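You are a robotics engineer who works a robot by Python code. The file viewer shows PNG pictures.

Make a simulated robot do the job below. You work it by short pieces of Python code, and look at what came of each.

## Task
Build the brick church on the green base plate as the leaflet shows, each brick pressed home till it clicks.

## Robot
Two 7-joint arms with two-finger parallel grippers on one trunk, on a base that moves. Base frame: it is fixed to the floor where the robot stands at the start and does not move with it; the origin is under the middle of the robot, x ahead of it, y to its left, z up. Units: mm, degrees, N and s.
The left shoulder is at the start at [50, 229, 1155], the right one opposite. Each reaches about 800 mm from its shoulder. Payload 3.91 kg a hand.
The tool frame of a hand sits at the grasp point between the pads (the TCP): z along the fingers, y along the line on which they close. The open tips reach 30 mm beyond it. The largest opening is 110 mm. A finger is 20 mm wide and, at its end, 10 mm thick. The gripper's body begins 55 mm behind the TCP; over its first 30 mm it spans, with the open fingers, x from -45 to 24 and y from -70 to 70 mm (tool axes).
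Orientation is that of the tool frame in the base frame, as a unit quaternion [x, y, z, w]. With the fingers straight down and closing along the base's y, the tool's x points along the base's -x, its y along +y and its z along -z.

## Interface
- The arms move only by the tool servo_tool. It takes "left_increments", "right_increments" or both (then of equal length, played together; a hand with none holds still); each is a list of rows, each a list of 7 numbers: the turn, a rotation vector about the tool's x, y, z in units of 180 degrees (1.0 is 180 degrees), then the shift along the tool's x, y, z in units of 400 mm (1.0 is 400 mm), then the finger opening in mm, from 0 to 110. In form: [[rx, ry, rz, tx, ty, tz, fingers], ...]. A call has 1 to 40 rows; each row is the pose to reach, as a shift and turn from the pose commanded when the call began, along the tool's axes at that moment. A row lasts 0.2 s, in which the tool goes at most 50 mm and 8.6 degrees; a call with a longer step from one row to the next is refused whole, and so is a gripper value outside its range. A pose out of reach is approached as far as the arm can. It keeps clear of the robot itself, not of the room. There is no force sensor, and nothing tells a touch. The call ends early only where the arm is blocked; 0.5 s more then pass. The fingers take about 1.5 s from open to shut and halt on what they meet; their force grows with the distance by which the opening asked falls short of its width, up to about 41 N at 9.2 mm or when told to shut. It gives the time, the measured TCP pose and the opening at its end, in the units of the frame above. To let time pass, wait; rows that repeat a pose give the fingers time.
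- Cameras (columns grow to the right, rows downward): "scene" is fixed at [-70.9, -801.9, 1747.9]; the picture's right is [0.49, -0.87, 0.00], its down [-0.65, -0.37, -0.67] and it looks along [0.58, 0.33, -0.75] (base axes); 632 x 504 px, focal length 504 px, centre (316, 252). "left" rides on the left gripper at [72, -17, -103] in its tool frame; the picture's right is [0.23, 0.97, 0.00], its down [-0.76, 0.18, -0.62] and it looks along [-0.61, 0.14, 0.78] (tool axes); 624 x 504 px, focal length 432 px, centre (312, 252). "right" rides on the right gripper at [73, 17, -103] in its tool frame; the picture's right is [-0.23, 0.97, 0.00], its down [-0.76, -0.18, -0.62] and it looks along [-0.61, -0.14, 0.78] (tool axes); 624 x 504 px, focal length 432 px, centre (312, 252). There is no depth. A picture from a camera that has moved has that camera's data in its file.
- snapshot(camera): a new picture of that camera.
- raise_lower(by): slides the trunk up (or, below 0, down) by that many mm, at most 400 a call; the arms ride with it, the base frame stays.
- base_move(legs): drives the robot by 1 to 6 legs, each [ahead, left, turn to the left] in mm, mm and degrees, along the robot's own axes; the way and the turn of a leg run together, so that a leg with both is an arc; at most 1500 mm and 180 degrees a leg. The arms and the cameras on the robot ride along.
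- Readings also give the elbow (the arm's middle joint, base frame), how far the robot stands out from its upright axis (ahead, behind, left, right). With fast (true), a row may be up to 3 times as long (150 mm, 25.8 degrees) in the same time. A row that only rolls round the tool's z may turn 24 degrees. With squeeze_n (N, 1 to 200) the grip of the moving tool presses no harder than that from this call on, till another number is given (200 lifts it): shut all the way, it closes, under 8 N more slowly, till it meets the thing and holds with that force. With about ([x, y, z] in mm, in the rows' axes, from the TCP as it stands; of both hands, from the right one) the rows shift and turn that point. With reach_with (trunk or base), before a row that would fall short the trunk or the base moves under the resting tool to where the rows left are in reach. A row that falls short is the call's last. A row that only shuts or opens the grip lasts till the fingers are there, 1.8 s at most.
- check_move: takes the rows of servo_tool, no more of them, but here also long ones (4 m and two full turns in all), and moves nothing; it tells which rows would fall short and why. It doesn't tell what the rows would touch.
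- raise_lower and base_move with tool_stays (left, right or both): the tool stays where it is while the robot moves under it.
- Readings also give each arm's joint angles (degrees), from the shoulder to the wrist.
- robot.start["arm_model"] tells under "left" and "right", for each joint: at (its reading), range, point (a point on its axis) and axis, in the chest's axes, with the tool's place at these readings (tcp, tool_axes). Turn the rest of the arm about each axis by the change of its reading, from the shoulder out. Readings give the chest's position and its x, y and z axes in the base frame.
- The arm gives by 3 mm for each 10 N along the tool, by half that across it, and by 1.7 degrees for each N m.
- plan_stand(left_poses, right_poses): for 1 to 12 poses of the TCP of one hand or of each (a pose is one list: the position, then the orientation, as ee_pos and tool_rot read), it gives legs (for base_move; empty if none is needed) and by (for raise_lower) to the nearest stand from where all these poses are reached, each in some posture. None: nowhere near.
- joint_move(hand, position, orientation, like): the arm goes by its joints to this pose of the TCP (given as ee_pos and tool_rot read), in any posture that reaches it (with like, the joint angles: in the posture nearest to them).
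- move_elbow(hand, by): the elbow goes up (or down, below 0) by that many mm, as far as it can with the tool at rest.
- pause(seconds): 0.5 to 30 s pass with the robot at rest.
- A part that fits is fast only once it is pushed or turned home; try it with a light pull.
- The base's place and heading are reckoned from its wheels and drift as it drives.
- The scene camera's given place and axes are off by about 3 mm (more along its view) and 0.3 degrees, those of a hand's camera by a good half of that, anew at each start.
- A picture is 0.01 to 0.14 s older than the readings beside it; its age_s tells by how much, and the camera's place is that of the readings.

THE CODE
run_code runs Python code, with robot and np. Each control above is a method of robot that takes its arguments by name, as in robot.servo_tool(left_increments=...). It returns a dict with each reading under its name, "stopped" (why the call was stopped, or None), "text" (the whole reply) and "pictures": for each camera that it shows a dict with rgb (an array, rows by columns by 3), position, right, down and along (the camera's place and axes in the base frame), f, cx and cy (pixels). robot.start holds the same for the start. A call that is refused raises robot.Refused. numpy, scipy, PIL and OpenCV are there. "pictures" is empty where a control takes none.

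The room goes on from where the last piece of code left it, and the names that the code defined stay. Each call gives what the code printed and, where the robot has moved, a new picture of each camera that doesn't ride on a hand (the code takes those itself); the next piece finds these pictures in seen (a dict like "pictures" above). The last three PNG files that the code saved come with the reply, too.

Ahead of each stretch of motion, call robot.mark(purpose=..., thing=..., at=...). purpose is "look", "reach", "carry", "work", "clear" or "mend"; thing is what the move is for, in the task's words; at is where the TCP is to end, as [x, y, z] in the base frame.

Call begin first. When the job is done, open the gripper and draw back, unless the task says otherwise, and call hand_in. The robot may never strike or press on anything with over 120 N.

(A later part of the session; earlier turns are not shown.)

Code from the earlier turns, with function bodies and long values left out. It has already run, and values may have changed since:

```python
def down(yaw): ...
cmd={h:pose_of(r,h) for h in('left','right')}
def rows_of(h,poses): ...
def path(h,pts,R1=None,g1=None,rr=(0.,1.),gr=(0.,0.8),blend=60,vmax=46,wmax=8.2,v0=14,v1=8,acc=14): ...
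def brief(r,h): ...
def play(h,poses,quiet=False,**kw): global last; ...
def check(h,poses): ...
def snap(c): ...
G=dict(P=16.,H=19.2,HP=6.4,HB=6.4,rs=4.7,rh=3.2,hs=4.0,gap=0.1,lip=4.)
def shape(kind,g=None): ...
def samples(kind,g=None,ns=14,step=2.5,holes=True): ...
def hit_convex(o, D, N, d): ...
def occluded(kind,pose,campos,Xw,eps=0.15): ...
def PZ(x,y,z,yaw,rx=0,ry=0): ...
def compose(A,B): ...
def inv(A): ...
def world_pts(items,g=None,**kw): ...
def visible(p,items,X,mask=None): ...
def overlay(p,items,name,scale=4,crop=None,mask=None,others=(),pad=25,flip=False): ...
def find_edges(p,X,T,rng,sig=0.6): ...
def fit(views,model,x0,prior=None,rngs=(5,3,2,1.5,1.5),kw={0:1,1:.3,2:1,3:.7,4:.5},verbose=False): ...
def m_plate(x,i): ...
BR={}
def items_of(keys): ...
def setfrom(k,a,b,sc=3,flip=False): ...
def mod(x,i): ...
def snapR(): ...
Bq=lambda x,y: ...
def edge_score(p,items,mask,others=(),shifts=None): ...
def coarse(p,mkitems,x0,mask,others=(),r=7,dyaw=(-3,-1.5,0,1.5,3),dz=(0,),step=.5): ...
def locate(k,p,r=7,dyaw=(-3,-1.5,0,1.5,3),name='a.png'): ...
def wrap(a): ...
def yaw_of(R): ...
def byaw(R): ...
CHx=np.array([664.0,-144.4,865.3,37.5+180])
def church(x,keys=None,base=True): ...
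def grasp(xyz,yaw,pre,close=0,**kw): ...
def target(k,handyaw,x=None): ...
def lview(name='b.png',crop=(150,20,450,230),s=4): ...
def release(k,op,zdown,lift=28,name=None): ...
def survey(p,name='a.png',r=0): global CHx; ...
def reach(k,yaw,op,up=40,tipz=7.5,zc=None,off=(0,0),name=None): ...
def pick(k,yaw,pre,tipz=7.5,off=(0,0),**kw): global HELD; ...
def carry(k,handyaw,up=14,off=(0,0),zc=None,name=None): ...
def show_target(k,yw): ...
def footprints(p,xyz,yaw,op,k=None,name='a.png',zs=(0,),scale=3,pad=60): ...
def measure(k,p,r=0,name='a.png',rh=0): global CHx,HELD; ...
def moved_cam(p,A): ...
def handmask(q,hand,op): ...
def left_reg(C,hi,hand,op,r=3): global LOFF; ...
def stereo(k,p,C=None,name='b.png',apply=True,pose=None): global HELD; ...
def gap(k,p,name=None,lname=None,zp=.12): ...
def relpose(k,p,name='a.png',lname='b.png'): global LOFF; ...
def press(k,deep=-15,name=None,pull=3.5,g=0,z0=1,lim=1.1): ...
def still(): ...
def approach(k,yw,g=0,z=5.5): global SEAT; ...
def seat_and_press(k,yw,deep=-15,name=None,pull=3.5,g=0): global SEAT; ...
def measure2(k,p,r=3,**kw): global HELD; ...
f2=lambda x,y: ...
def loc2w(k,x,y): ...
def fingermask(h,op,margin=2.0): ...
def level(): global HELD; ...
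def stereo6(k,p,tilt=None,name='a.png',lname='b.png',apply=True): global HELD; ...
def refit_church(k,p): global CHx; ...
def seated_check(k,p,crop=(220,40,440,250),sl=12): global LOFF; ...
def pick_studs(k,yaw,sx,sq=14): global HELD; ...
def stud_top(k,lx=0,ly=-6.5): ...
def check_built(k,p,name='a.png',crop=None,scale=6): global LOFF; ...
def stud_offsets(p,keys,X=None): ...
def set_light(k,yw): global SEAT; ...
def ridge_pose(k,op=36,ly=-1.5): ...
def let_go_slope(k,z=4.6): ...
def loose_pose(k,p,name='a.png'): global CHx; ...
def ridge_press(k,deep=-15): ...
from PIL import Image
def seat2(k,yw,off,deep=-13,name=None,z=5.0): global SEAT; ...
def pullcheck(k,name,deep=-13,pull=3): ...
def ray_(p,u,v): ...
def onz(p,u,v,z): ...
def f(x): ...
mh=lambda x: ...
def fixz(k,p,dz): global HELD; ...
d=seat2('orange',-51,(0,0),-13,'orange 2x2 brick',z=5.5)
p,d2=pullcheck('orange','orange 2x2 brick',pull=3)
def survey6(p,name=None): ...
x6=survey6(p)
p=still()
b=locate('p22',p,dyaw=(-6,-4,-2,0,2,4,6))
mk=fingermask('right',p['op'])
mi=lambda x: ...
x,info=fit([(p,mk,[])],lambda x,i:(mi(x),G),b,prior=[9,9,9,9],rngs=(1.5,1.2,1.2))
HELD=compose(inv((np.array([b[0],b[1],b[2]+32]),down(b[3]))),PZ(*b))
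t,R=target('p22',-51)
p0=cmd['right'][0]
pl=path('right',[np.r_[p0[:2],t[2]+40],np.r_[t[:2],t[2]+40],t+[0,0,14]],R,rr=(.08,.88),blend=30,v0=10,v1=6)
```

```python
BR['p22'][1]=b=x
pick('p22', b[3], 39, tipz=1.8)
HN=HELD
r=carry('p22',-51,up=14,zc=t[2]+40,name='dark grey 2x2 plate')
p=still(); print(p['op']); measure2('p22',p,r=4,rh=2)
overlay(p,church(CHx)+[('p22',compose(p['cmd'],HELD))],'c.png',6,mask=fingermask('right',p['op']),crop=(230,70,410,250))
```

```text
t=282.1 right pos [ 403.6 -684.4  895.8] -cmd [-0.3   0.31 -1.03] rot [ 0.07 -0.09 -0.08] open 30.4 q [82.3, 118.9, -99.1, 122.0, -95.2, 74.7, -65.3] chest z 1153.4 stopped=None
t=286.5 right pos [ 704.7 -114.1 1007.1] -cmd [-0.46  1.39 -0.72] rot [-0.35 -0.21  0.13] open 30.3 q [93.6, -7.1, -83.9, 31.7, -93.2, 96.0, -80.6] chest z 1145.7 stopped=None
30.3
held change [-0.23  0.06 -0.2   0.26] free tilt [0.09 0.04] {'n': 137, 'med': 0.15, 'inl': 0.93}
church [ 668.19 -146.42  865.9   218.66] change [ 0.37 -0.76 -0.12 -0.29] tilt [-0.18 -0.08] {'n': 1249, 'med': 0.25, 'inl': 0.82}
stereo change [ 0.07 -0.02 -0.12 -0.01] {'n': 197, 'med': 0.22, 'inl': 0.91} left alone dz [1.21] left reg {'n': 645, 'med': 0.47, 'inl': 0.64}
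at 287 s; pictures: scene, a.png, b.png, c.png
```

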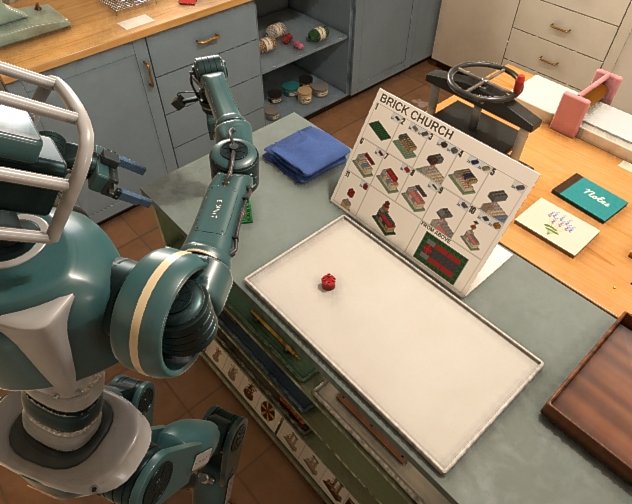

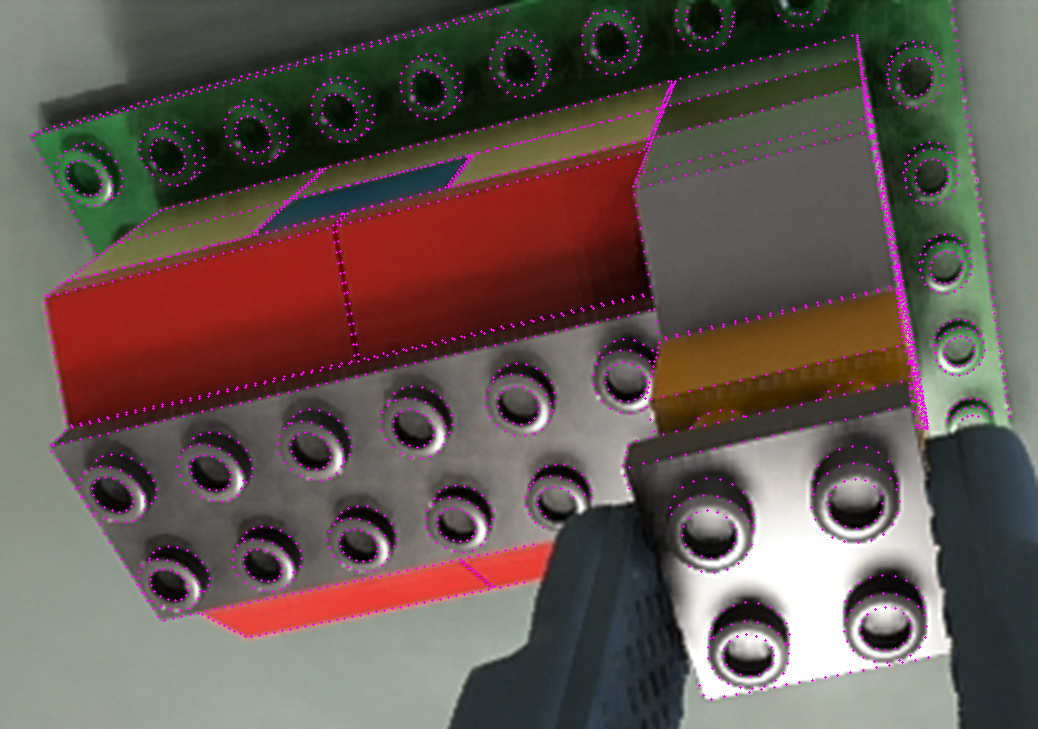

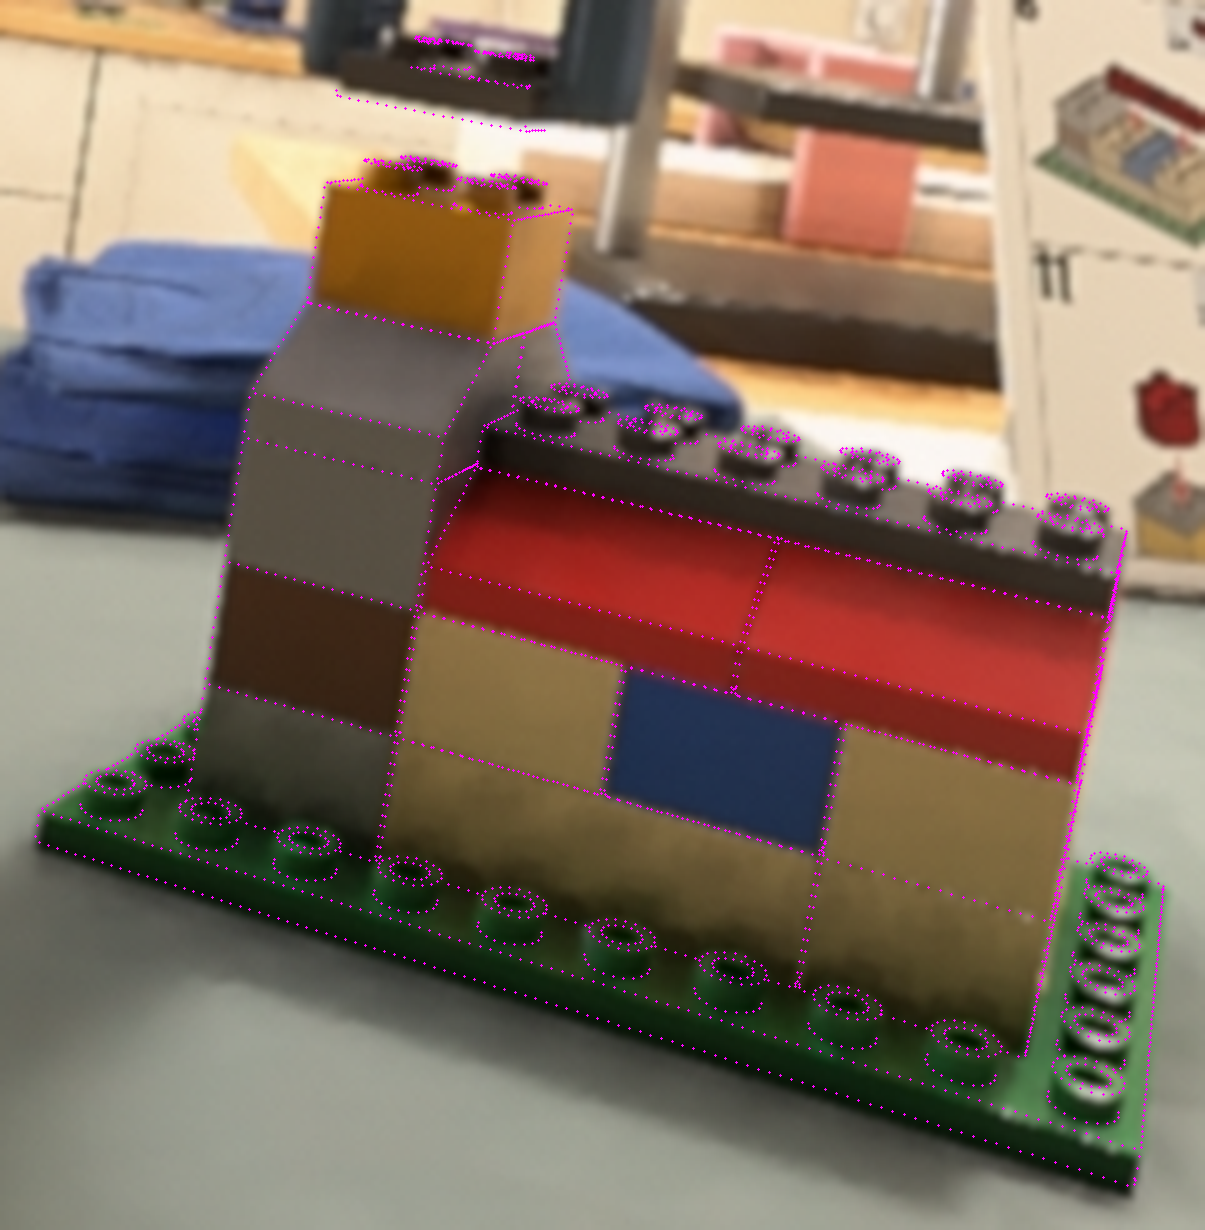

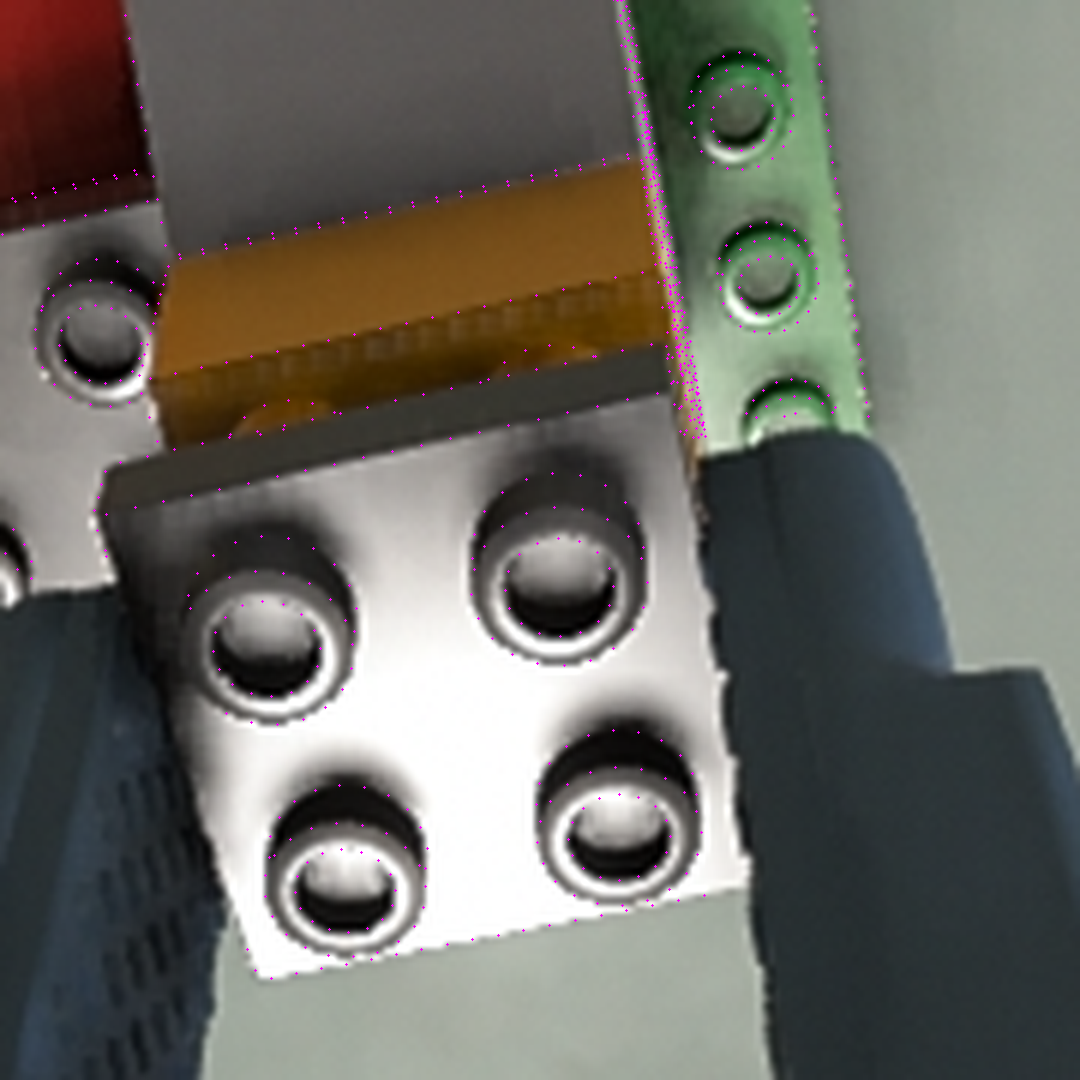

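```python
fixz('p22',p,.5)
def bias(k,p,dX,dY=0):
    global HELD
    hp=compose(p['cmd'],HELD);hp=(hp[0]+PZ(*CHx)[1].apply([dX,dY,0]),hp[1]);HELD=compose(inv(p['cmd']),hp)
bias('p22',p,.25)
d=seat2('p22',-51,(0,0),-13,'dark grey 2x2 plate',z=5.5)
lview('l.png',(260,150,410,290),7)
```

```text
fixz [-0.28  0.08  0.02] {'n': 136, 'med': 0.18, 'inl': 0.9}
church again [-0.01  0.05 -0.51 -0.07] {'n': 1243, 'med': 0.26, 'inl': 0.81}
t=289.2 right pos [ 705.2 -116.   993. ] -cmd [-0.89  0.73 13.04] rot [ 0.31 -0.41  0.15] open 30.3 q [92.0, -6.3, -84.3, 32.5, -93.6, 94.2, -80.0] chest z 1146.4 stopped=None
gap XYZ [-0.37 -0.11  0.17] yaw 0.03 tilt [0.52 0.13] | slip [ 0.02  0.26 -0.03] | church shift [ -0.63  -0.76 -12.76  -0.04   0.06  -0.51] 0.91 0.81
at 289 s; pictures: scene, a.png, l.png
```

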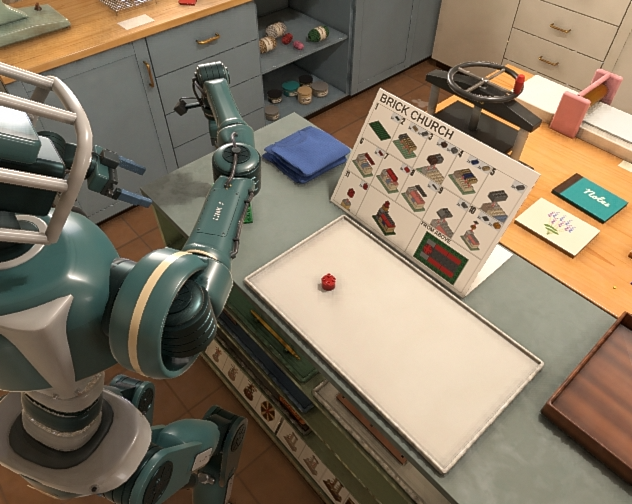

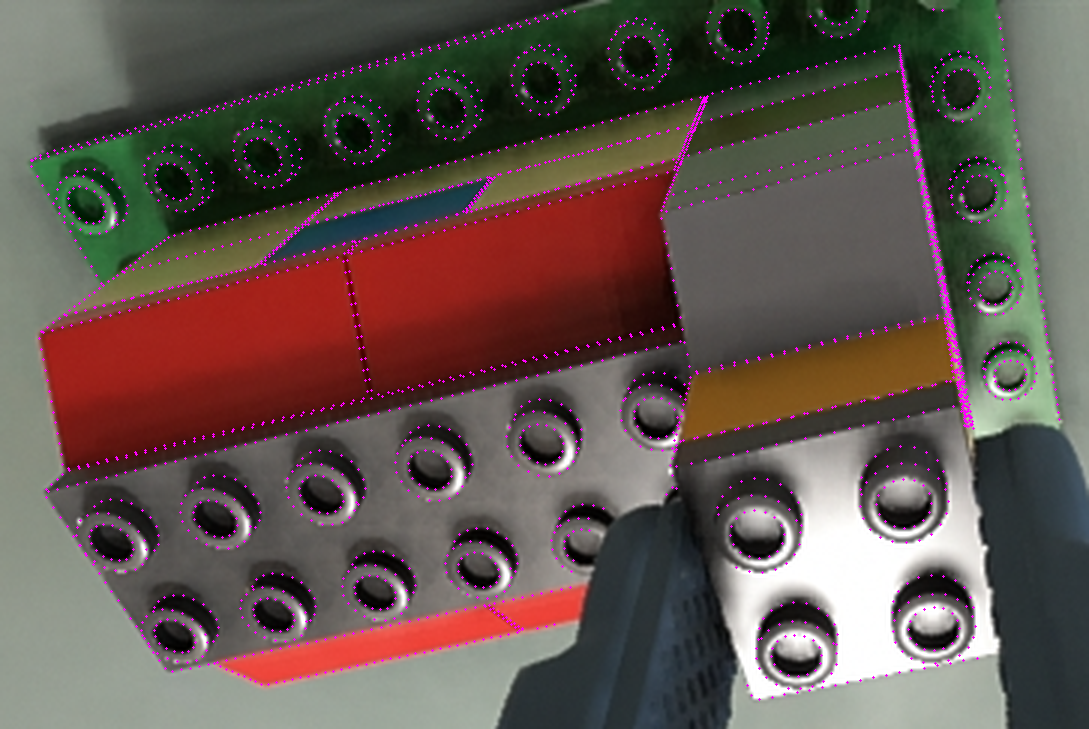

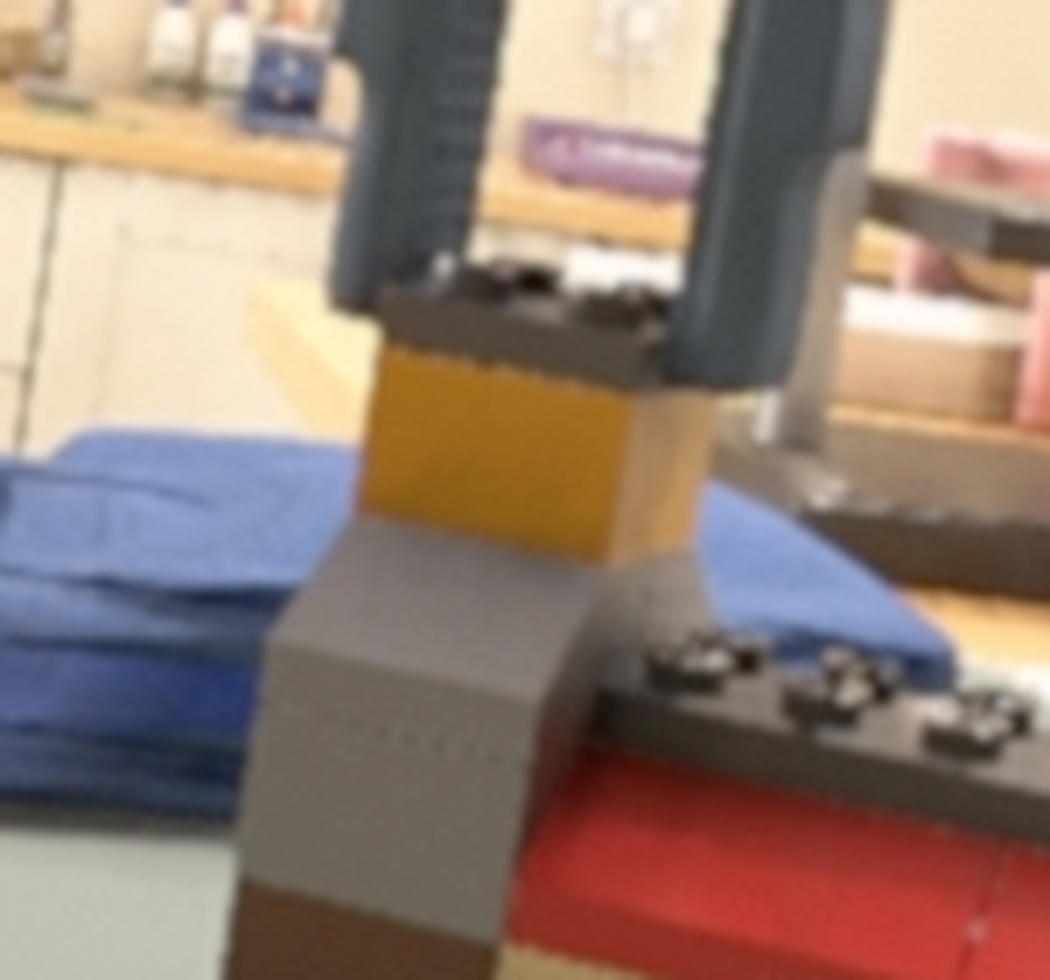

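```python
p,d2=pullcheck('p22','dark grey 2x2 plate',pull=3)
if d2[2]<d[2]+.4:
    release('p22',44,0.2,lift=22,name='dark grey 2x2 plate')
    p=still(); survey(p,None,3); x6=survey6(p,'a.png')
    so=stud_offsets(p,['p22'],X=x6)
    lview('l.png',(260,150,410,290),7)
```

```text
t=290.2 right pos [ 705.9 -117.1  996.2] -cmd [-0.19 -0.37  0.24] rot [ 0.21 -0.1   0.25] open 30.3 q [92.4, -6.1, -84.2, 32.9, -93.3, 94.7, -79.9] chest z 1146.3 stopped=None
gap XYZ [-0.5  -0.11  0.35] yaw 0.08 tilt [-0.59  0.06] | slip [ 0.01  0.26 -0.03] | church shift [ 0.62  0.46  2.12 -0.09 -0.02  0.6 ] 0.91 0.83
t=291.7 right pos [ 706.8 -117.5 1015.1] -cmd [ 0.71 -0.77  0.14] rot [ 0.36 -0.05  0.25] open 43.6 q [94.2, -6.9, -83.6, 31.2, -92.6, 96.4, -80.7] chest z 1146.4 stopped=None
church [ 667.57 -146.71  865.86  218.59] change [-0.61 -0.34  0.47  0.01] {'n': 1469, 'med': 0.38, 'inl': 0.7}
[ 667.52 -147.03  865.96  218.51    0.28   -0.36] {'n': 1516, 'med': 0.31, 'inl': 0.78}
p22 [-56.  -8.] offset [-0.19 -0.3 ] ray slope [0.07 0.43]
p22 [-56.   8.] offset [-0.22 -0.25] ray slope [0.07 0.54]
p22 [-40.  -8.] offset [-0.26 -0.24] ray slope [0.18 0.43]
p22 [-40.   8.] offset [-0.18 -0.23] ray slope [0.18 0.54]
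at 292 s; pictures: scene, a.png, l.png
```

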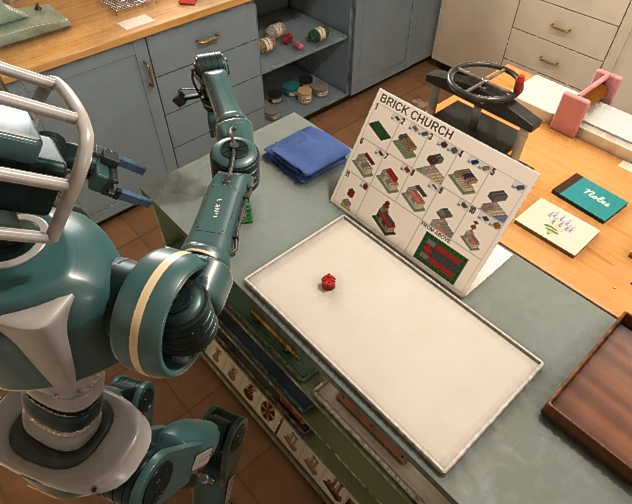

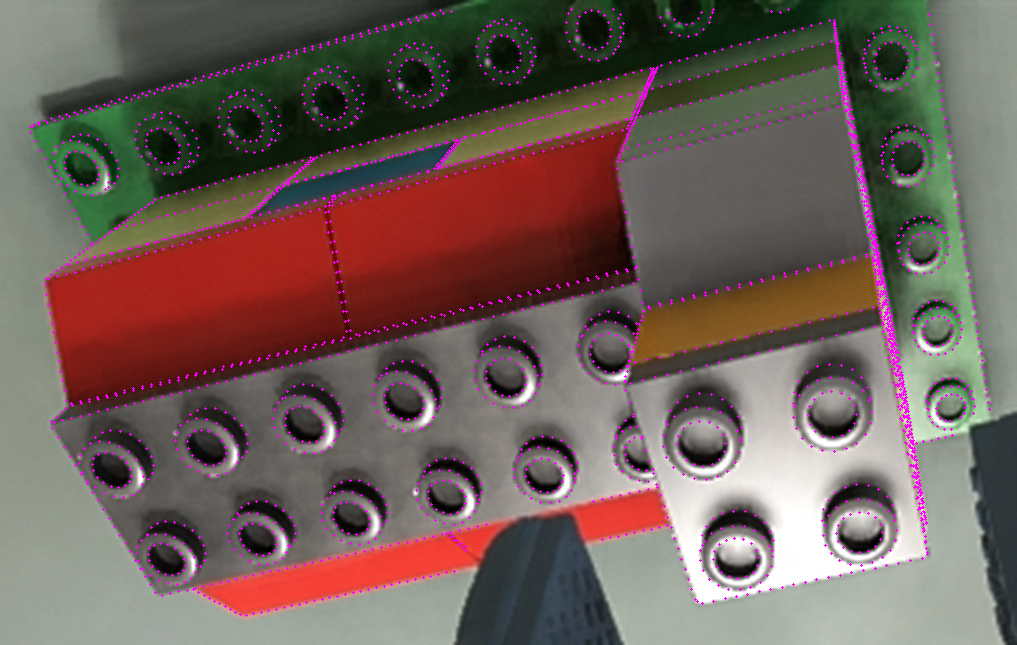

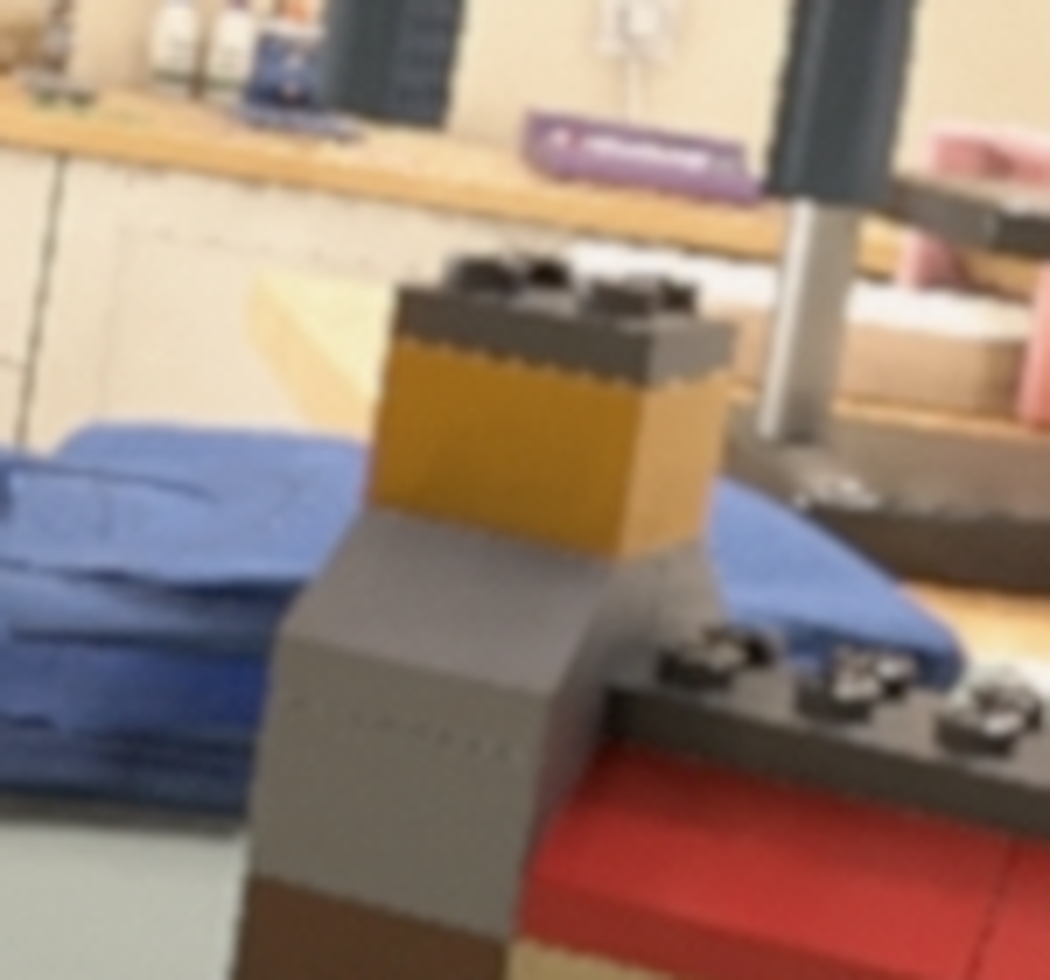

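```python
b=BR['rnd'][1]
r=reach('rnd',b[3]-180,44,up=32,tipz=7.5,zc=cmd['right'][0][2]+8,name='red round 2x2 brick')
p=still(); b=locate('rnd',p,dyaw=(-12,-9,-6,-3,0,3,6,9,12))
mk=fingermask('right',p['op']);mi=lambda x:[('rnd',PZ(*x))]
x,info=fit([(p,mk,[])],lambda x,i:(mi(x),G),b,prior=[9,9,9,9],rngs=(1.5,1.2,1.2));print(x,info)
overlay(p,mi(x),'a.png',8,mask=mk,pad=20)
HELD=compose(inv((np.array([b[0],b[1],b[2]+37.5]),down(b[3]-180))),PZ(*b))
t,R=target('rnd',-51);print(t,yaw_of(R))
p0=cmd['right'][0]
pl=path('right',[np.r_[p0[:2],t[2]+36],np.r_[t[:2],t[2]+36],t+[0,0,14]],R,rr=(.08,.88),blend=30,v0=10,v1=6)
print(check('right',pl))
```

```text
t=294.7 right pos [ 549.5 -489.8  933.9] -cmd [-0.13  0.78 -0.2 ] rot [0.  0.  0.1] open 43.6 q [78.2, 75.8, -81.0, 116.6, -93.6, 89.0, -22.3] chest z 1146.4 stopped=None
rnd [ 548.54 -492.07  864.37   70.78] moved [-1.09 -1.49 -0.23 -1.55] {'n': 154, 'med': 0.21, 'inl': 0.88}
[ 548.44 -492.23  863.97   70.78] {'n': 156, 'med': 0.23, 'inl': 0.85}
[ 705.09 -116.77 1005.76] -51.408258254557595
every row is in reach
at 295 s; pictures: scene, a.png
```

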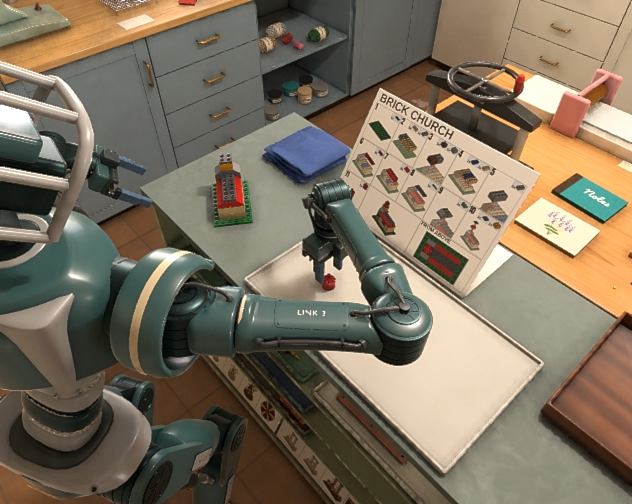

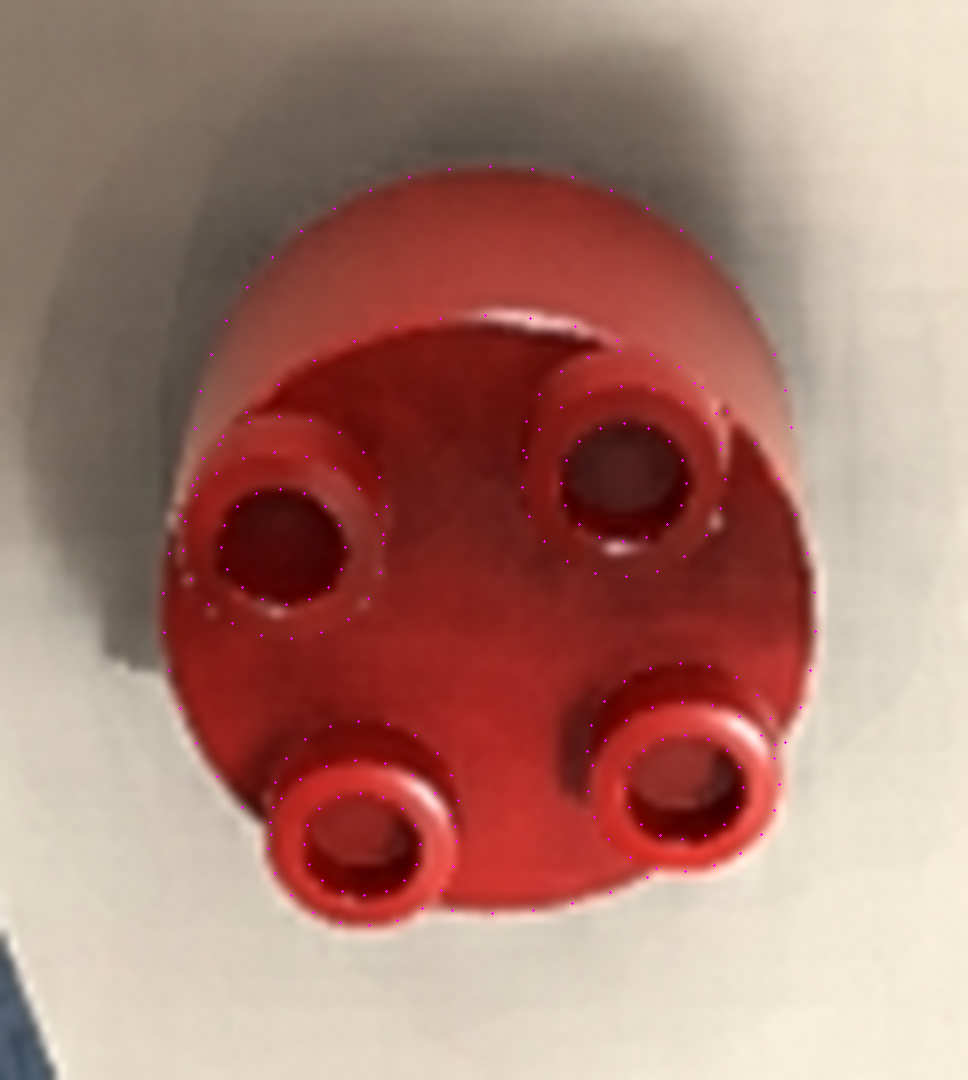

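```python
b=BR['rnd'][1]
pick('rnd', b[3]-180, 39, tipz=7)
HN=HELD
r=carry('rnd',-51,up=14,zc=t[2]+38,name='red round 2x2 brick')
p=still(); print(p['op']); measure2('rnd',p,r=4,rh=2)
overlay(p,church(CHx)+[('rnd',compose(p['cmd'],HELD))],'c.png',6,mask=fingermask('right',p['op']),crop=(230,70,410,250))
```

```text
t=296.2 right pos [ 549.  -491.   900.7] -cmd [ 0.46  1.07 -0.67] rot [ 0.16 -0.03  0.16] open 30.1 q [74.3, 75.6, -82.9, 115.9, -97.0, 84.3, -20.9] chest z 1146.4 stopped=None
t=299.7 right pos [ 704.8 -115.6 1018.4] -cmd [-0.29  1.17 -0.86] rot [ 0.15  0.31 -0.03] open 30.0 q [94.4, -7.4, -83.0, 30.5, -93.1, 97.0, -80.9] chest z 1147.3 stopped=None
30.0
held change [ 0.1  -0.08  0.81  0.11] free tilt [ 0.15 -0.05] {'n': 123, 'med': 0.2, 'inl': 0.92}
church [ 667.45 -146.47  866.18  218.84] change [-0.12  0.24  0.32  0.25] tilt [ 0.19 -0.07] {'n': 1350, 'med': 0.3, 'inl': 0.78}
stereo change [ 0.04 -0.    0.06  0.  ] {'n': 184, 'med': 0.24, 'inl': 0.83} left alone dz [0.81] left reg {'n': 650, 'med': 0.43, 'inl': 0.65}
at 300 s; pictures: scene, a.png, b.png, c.png
```

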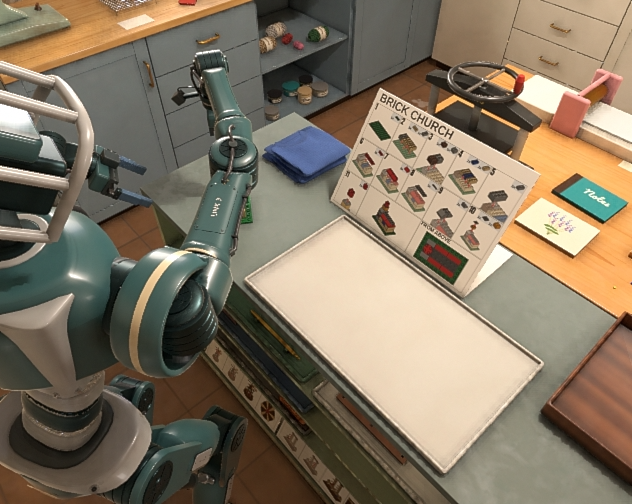

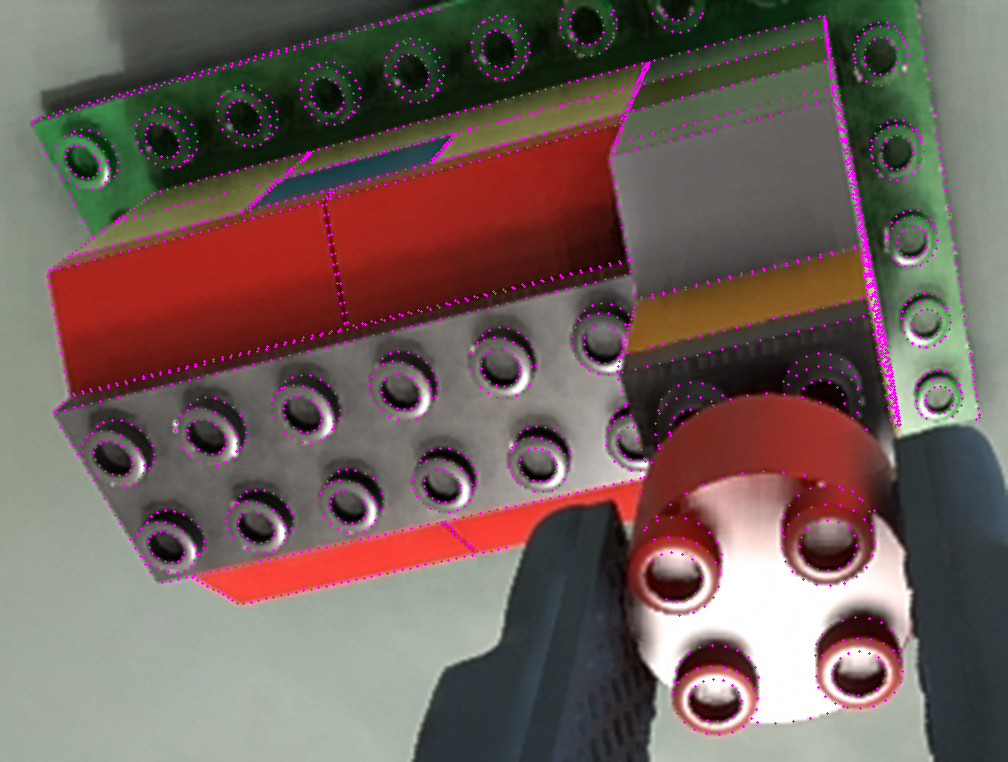

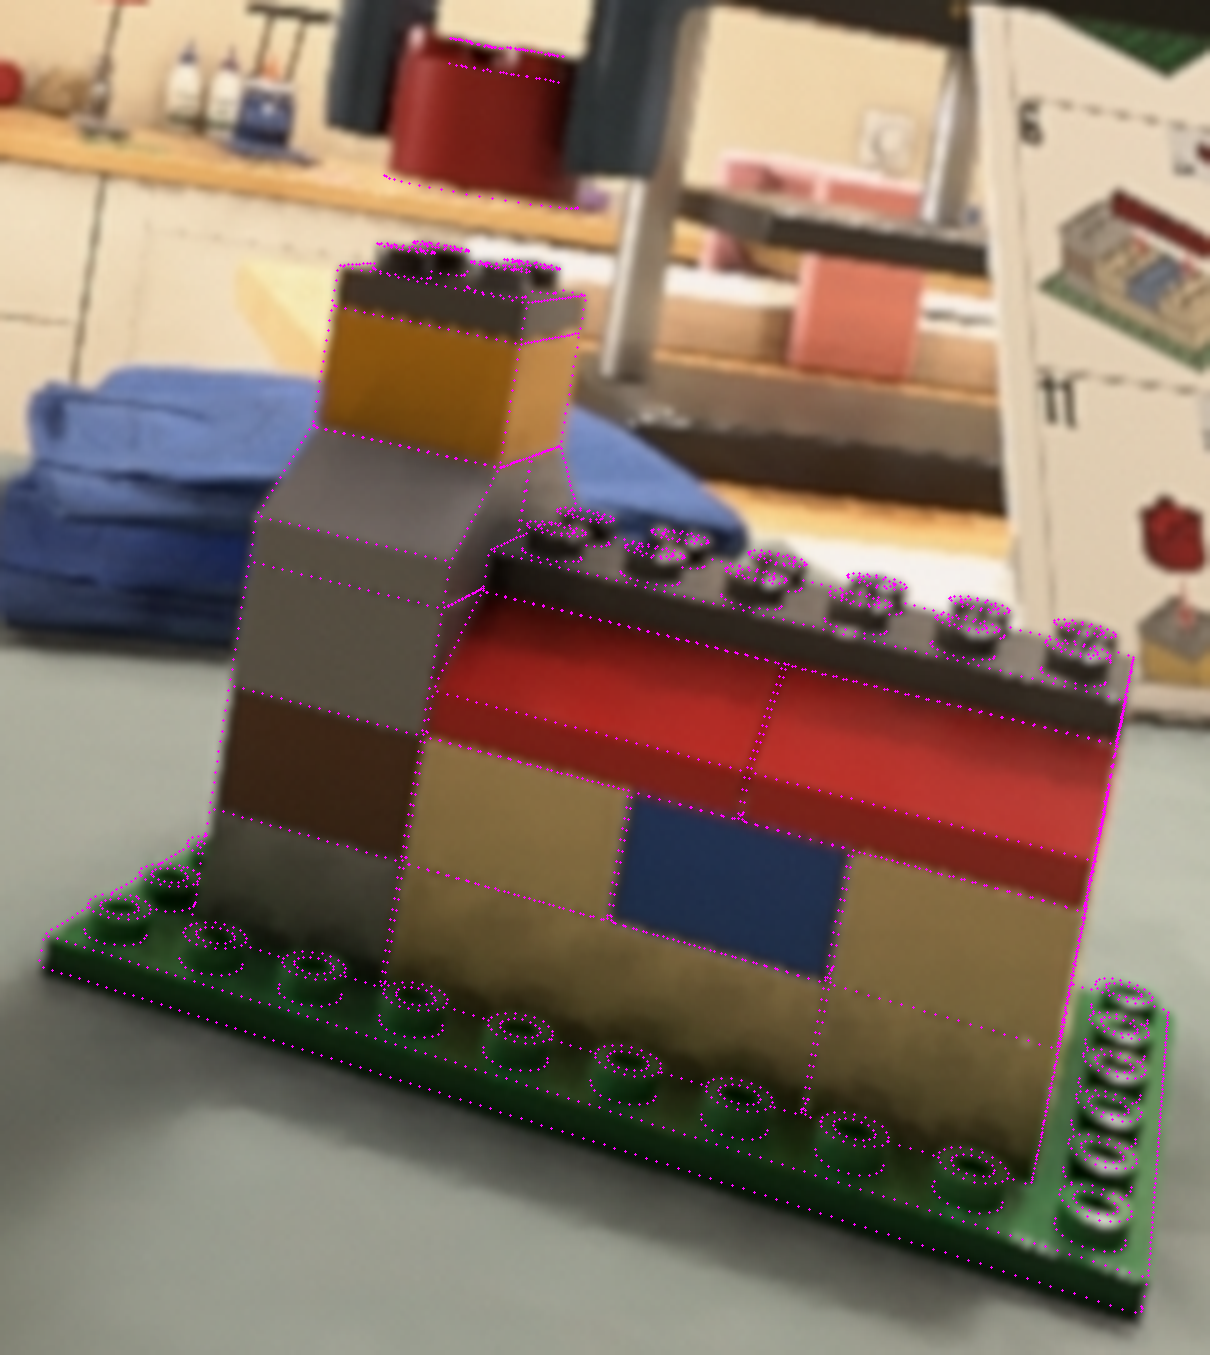

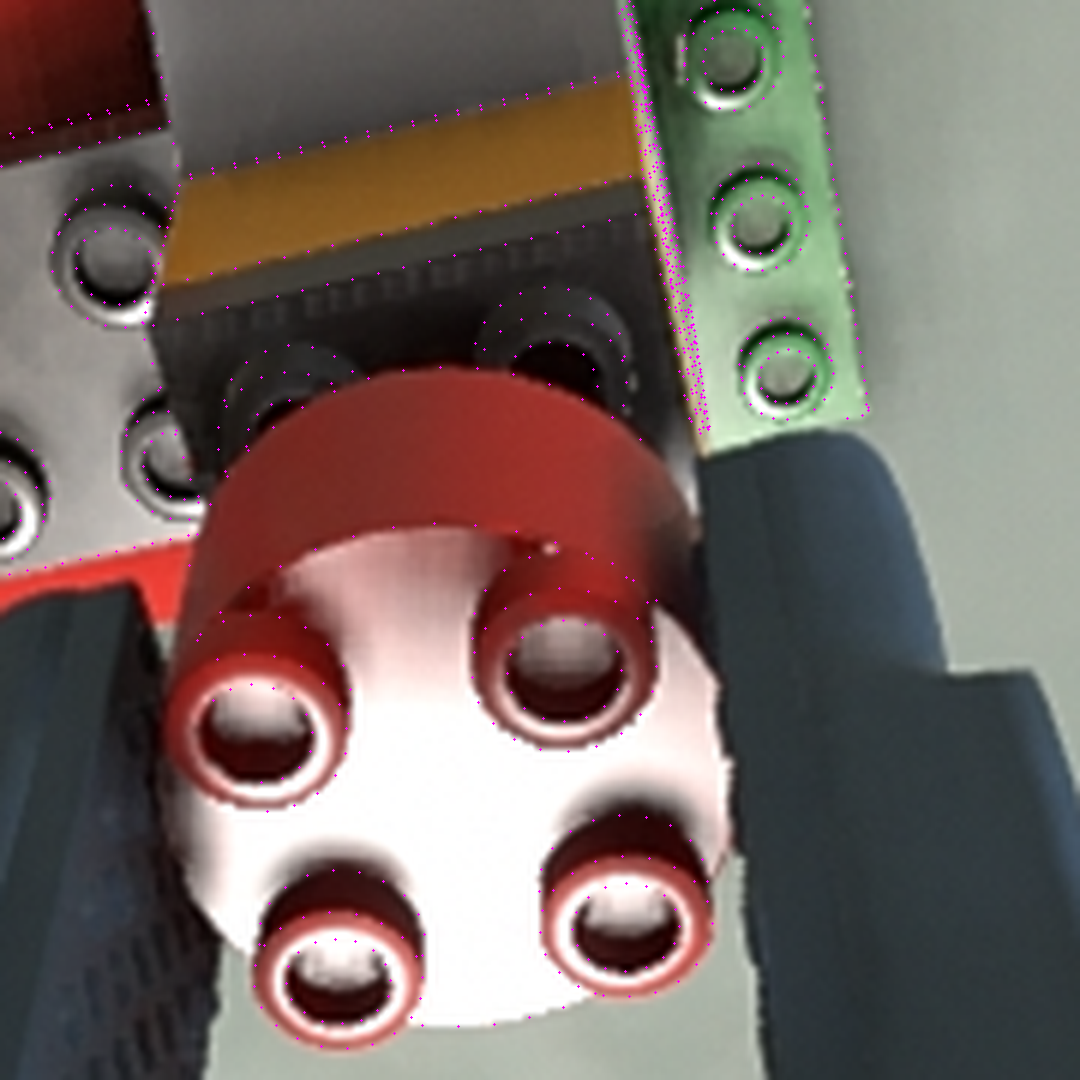

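```python
fixz('rnd',p,.15)
bias('rnd',p,.3,.1)
d=seat2('rnd',-51,(0,0),-13,'red round 2x2 brick',z=5.5)
lview('l.png',(260,160,410,300),7)
```

```text
fixz [ 0.09 -0.03  0.01] {'n': 123, 'med': 0.2, 'inl': 0.9}
church again [ 0.19 -0.58 -0.85  0.09] {'n': 1317, 'med': 0.28, 'inl': 0.8}
t=302.3 right pos [ 704.7 -115.6 1003.1] -cmd [-0.49  1.25 12.36] rot [ 0.26 -0.25  0.1 ] open 30.0 q [92.8, -6.4, -83.6, 32.4, -93.7, 95.3, -80.5] chest z 1147.6 stopped=None
gap XYZ [-0.1   0.05 -0.3 ] yaw 0.11 tilt [0.27 0.09] | slip [ 0.11 -0.29 -0.01] | church shift [ -0.41  -0.14 -12.43  -0.13   0.07  -0.34] 0.89 0.8
at 302 s; pictures: scene, a.png, l.png
```

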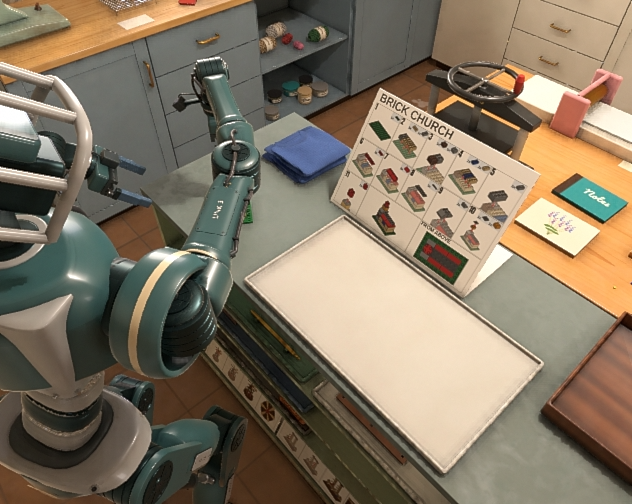

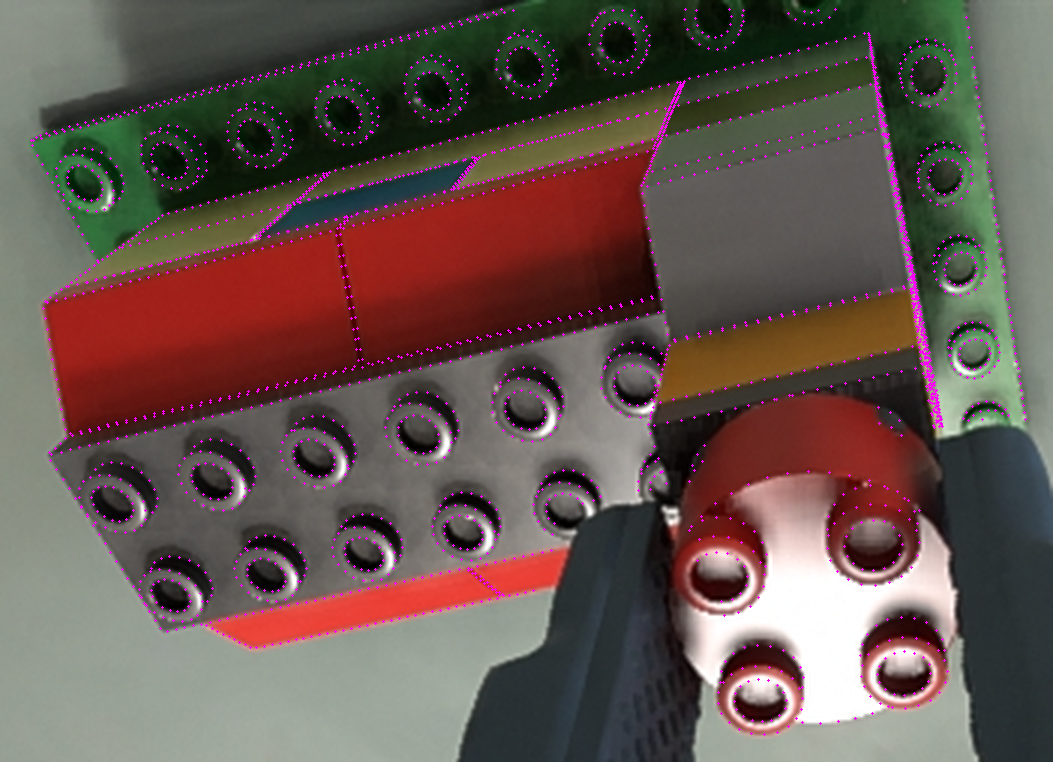

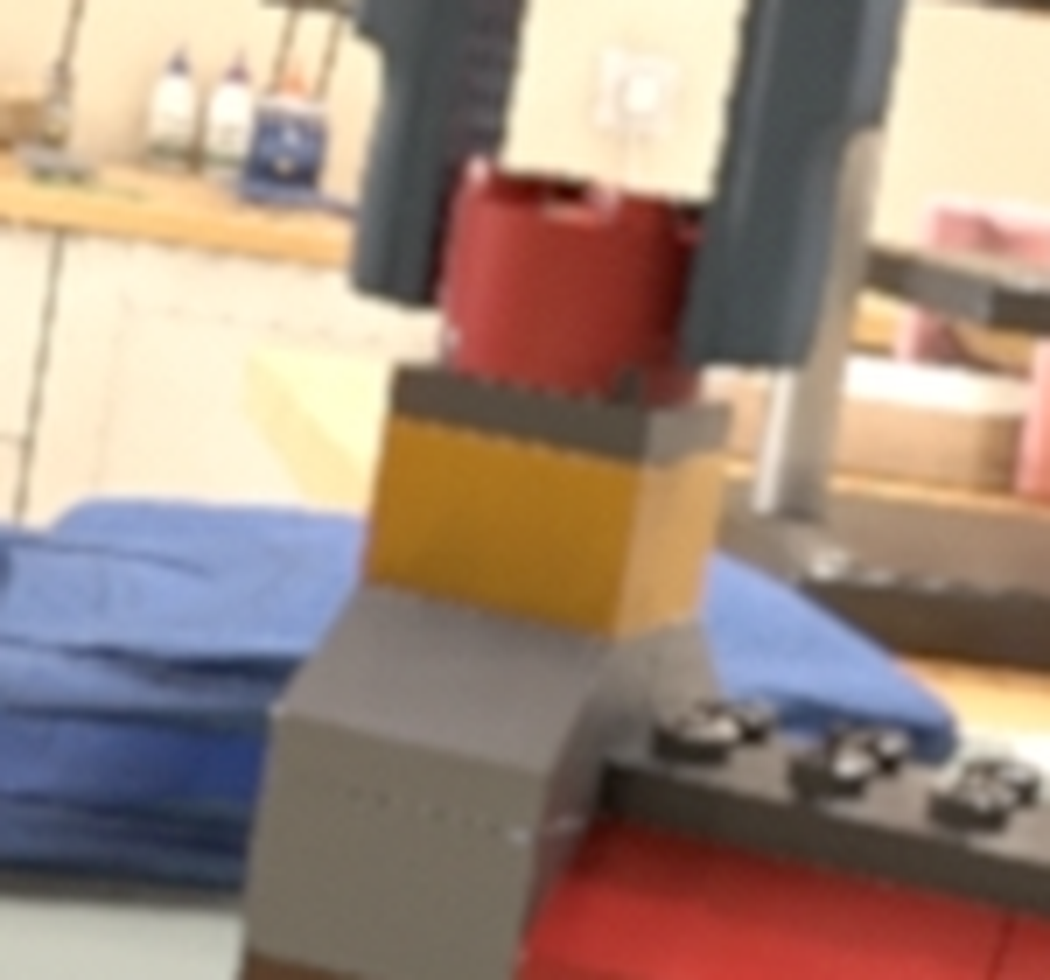

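```python
p,d2=pullcheck('rnd','red round 2x2 brick',pull=3)
if d2[2]<d[2]+.4:
    release('rnd',48,0.4,lift=30,name='red round 2x2 brick')
    p=still(); survey(p,None,3); x6=survey6(p,'a.png')
    so=stud_offsets(p,['rnd','p26'],X=x6)
    lview('l.png',(150,50,420,290),4)
    q=snap('left'); Image.fromarray(q['rgb'][::-1,::-1]).resize((1560,1260),Image.LANCZOS).save('c.png')
```

```text
t=303.3 right pos [ 706.1 -116.1 1005.8] -cmd [ 0.91  0.75 -0.94] rot [0.15 0.05 0.1 ] open 30.0 q [93.2, -6.5, -83.5, 32.2, -93.4, 95.9, -80.6] chest z 1147.0 stopped=None
gap XYZ [-0.31  0.04 -0.07] yaw 0.14 tilt [-0.73  0.07] | slip [ 0.11 -0.28 -0.01] | church shift [ 0.72  0.89  2.52 -0.17  0.03  0.64] 0.89 0.82
t=304.8 right pos [ 706.9 -116.7 1034.7] -cmd [1.71 0.15 0.96] rot [0.31 0.11 0.1 ] open 48.3 q [96.0, -7.8, -82.8, 29.3, -92.5, 98.2, -82.0] chest z 1147.1 stopped=None
church [ 667.48 -146.64  865.22  218.86] change [-0.16  0.42 -0.11 -0.07] {'n': 1493, 'med': 0.35, 'inl': 0.74}
[ 667.43 -146.84  865.26  218.8     0.15   -0.22] {'n': 1518, 'med': 0.3, 'inl': 0.78}
rnd [-56.  -8.] offset [-0.24 -0.31] ray slope [0.07 0.43]
rnd [-56.   8.] offset [-0.22 -0.25] ray slope [0.07 0.54]
rnd [-40.  -8.] offset [-0.25 -0.27] ray slope [0.18 0.43]
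rnd [-40.   8.] offset [-0.27 -0.3 ] ray slope [0.18 0.54]
p26 [-24.  -8.] offset [ 0.08 -0.19] ray slope [0.21 0.31]
p26 [-8. -8.] offset [-0. -0.] ray slope [0.29 0.31]
p26 [-8.  8.] offset [0.06 0.09] ray slope [0.29 0.39]
p26 [ 8. -8.] offset [-0.02  0.  ] ray slope [0.37 0.31]
p26 [8. 8.] offset [ 0.02 -0.01] ray slope [0.37 0.39]
p26 [24. -8.] offset [-0.02 -0.1 ] ray slope [0.44 0.31]
p26 [24.  8.] offset [0.03 0.02] ray slope [0.44 0.39]
p26 [40. -8.] offset [-0.01 -0.01] ray slope [0.52 0.31]
p26 [40.  8.] offset [-0.03 -0.07] ray slope [0.52 0.39]
p26 [56. -8.] offset [ 0.01 -0.1 ] ray slope [0.6  0.31]
p26 [56.  8.] offset [ 0.09 -0.01] ray slope [0.6  0.39]
at 305 s; pictures: scene, a.png, l.png, c.png
```

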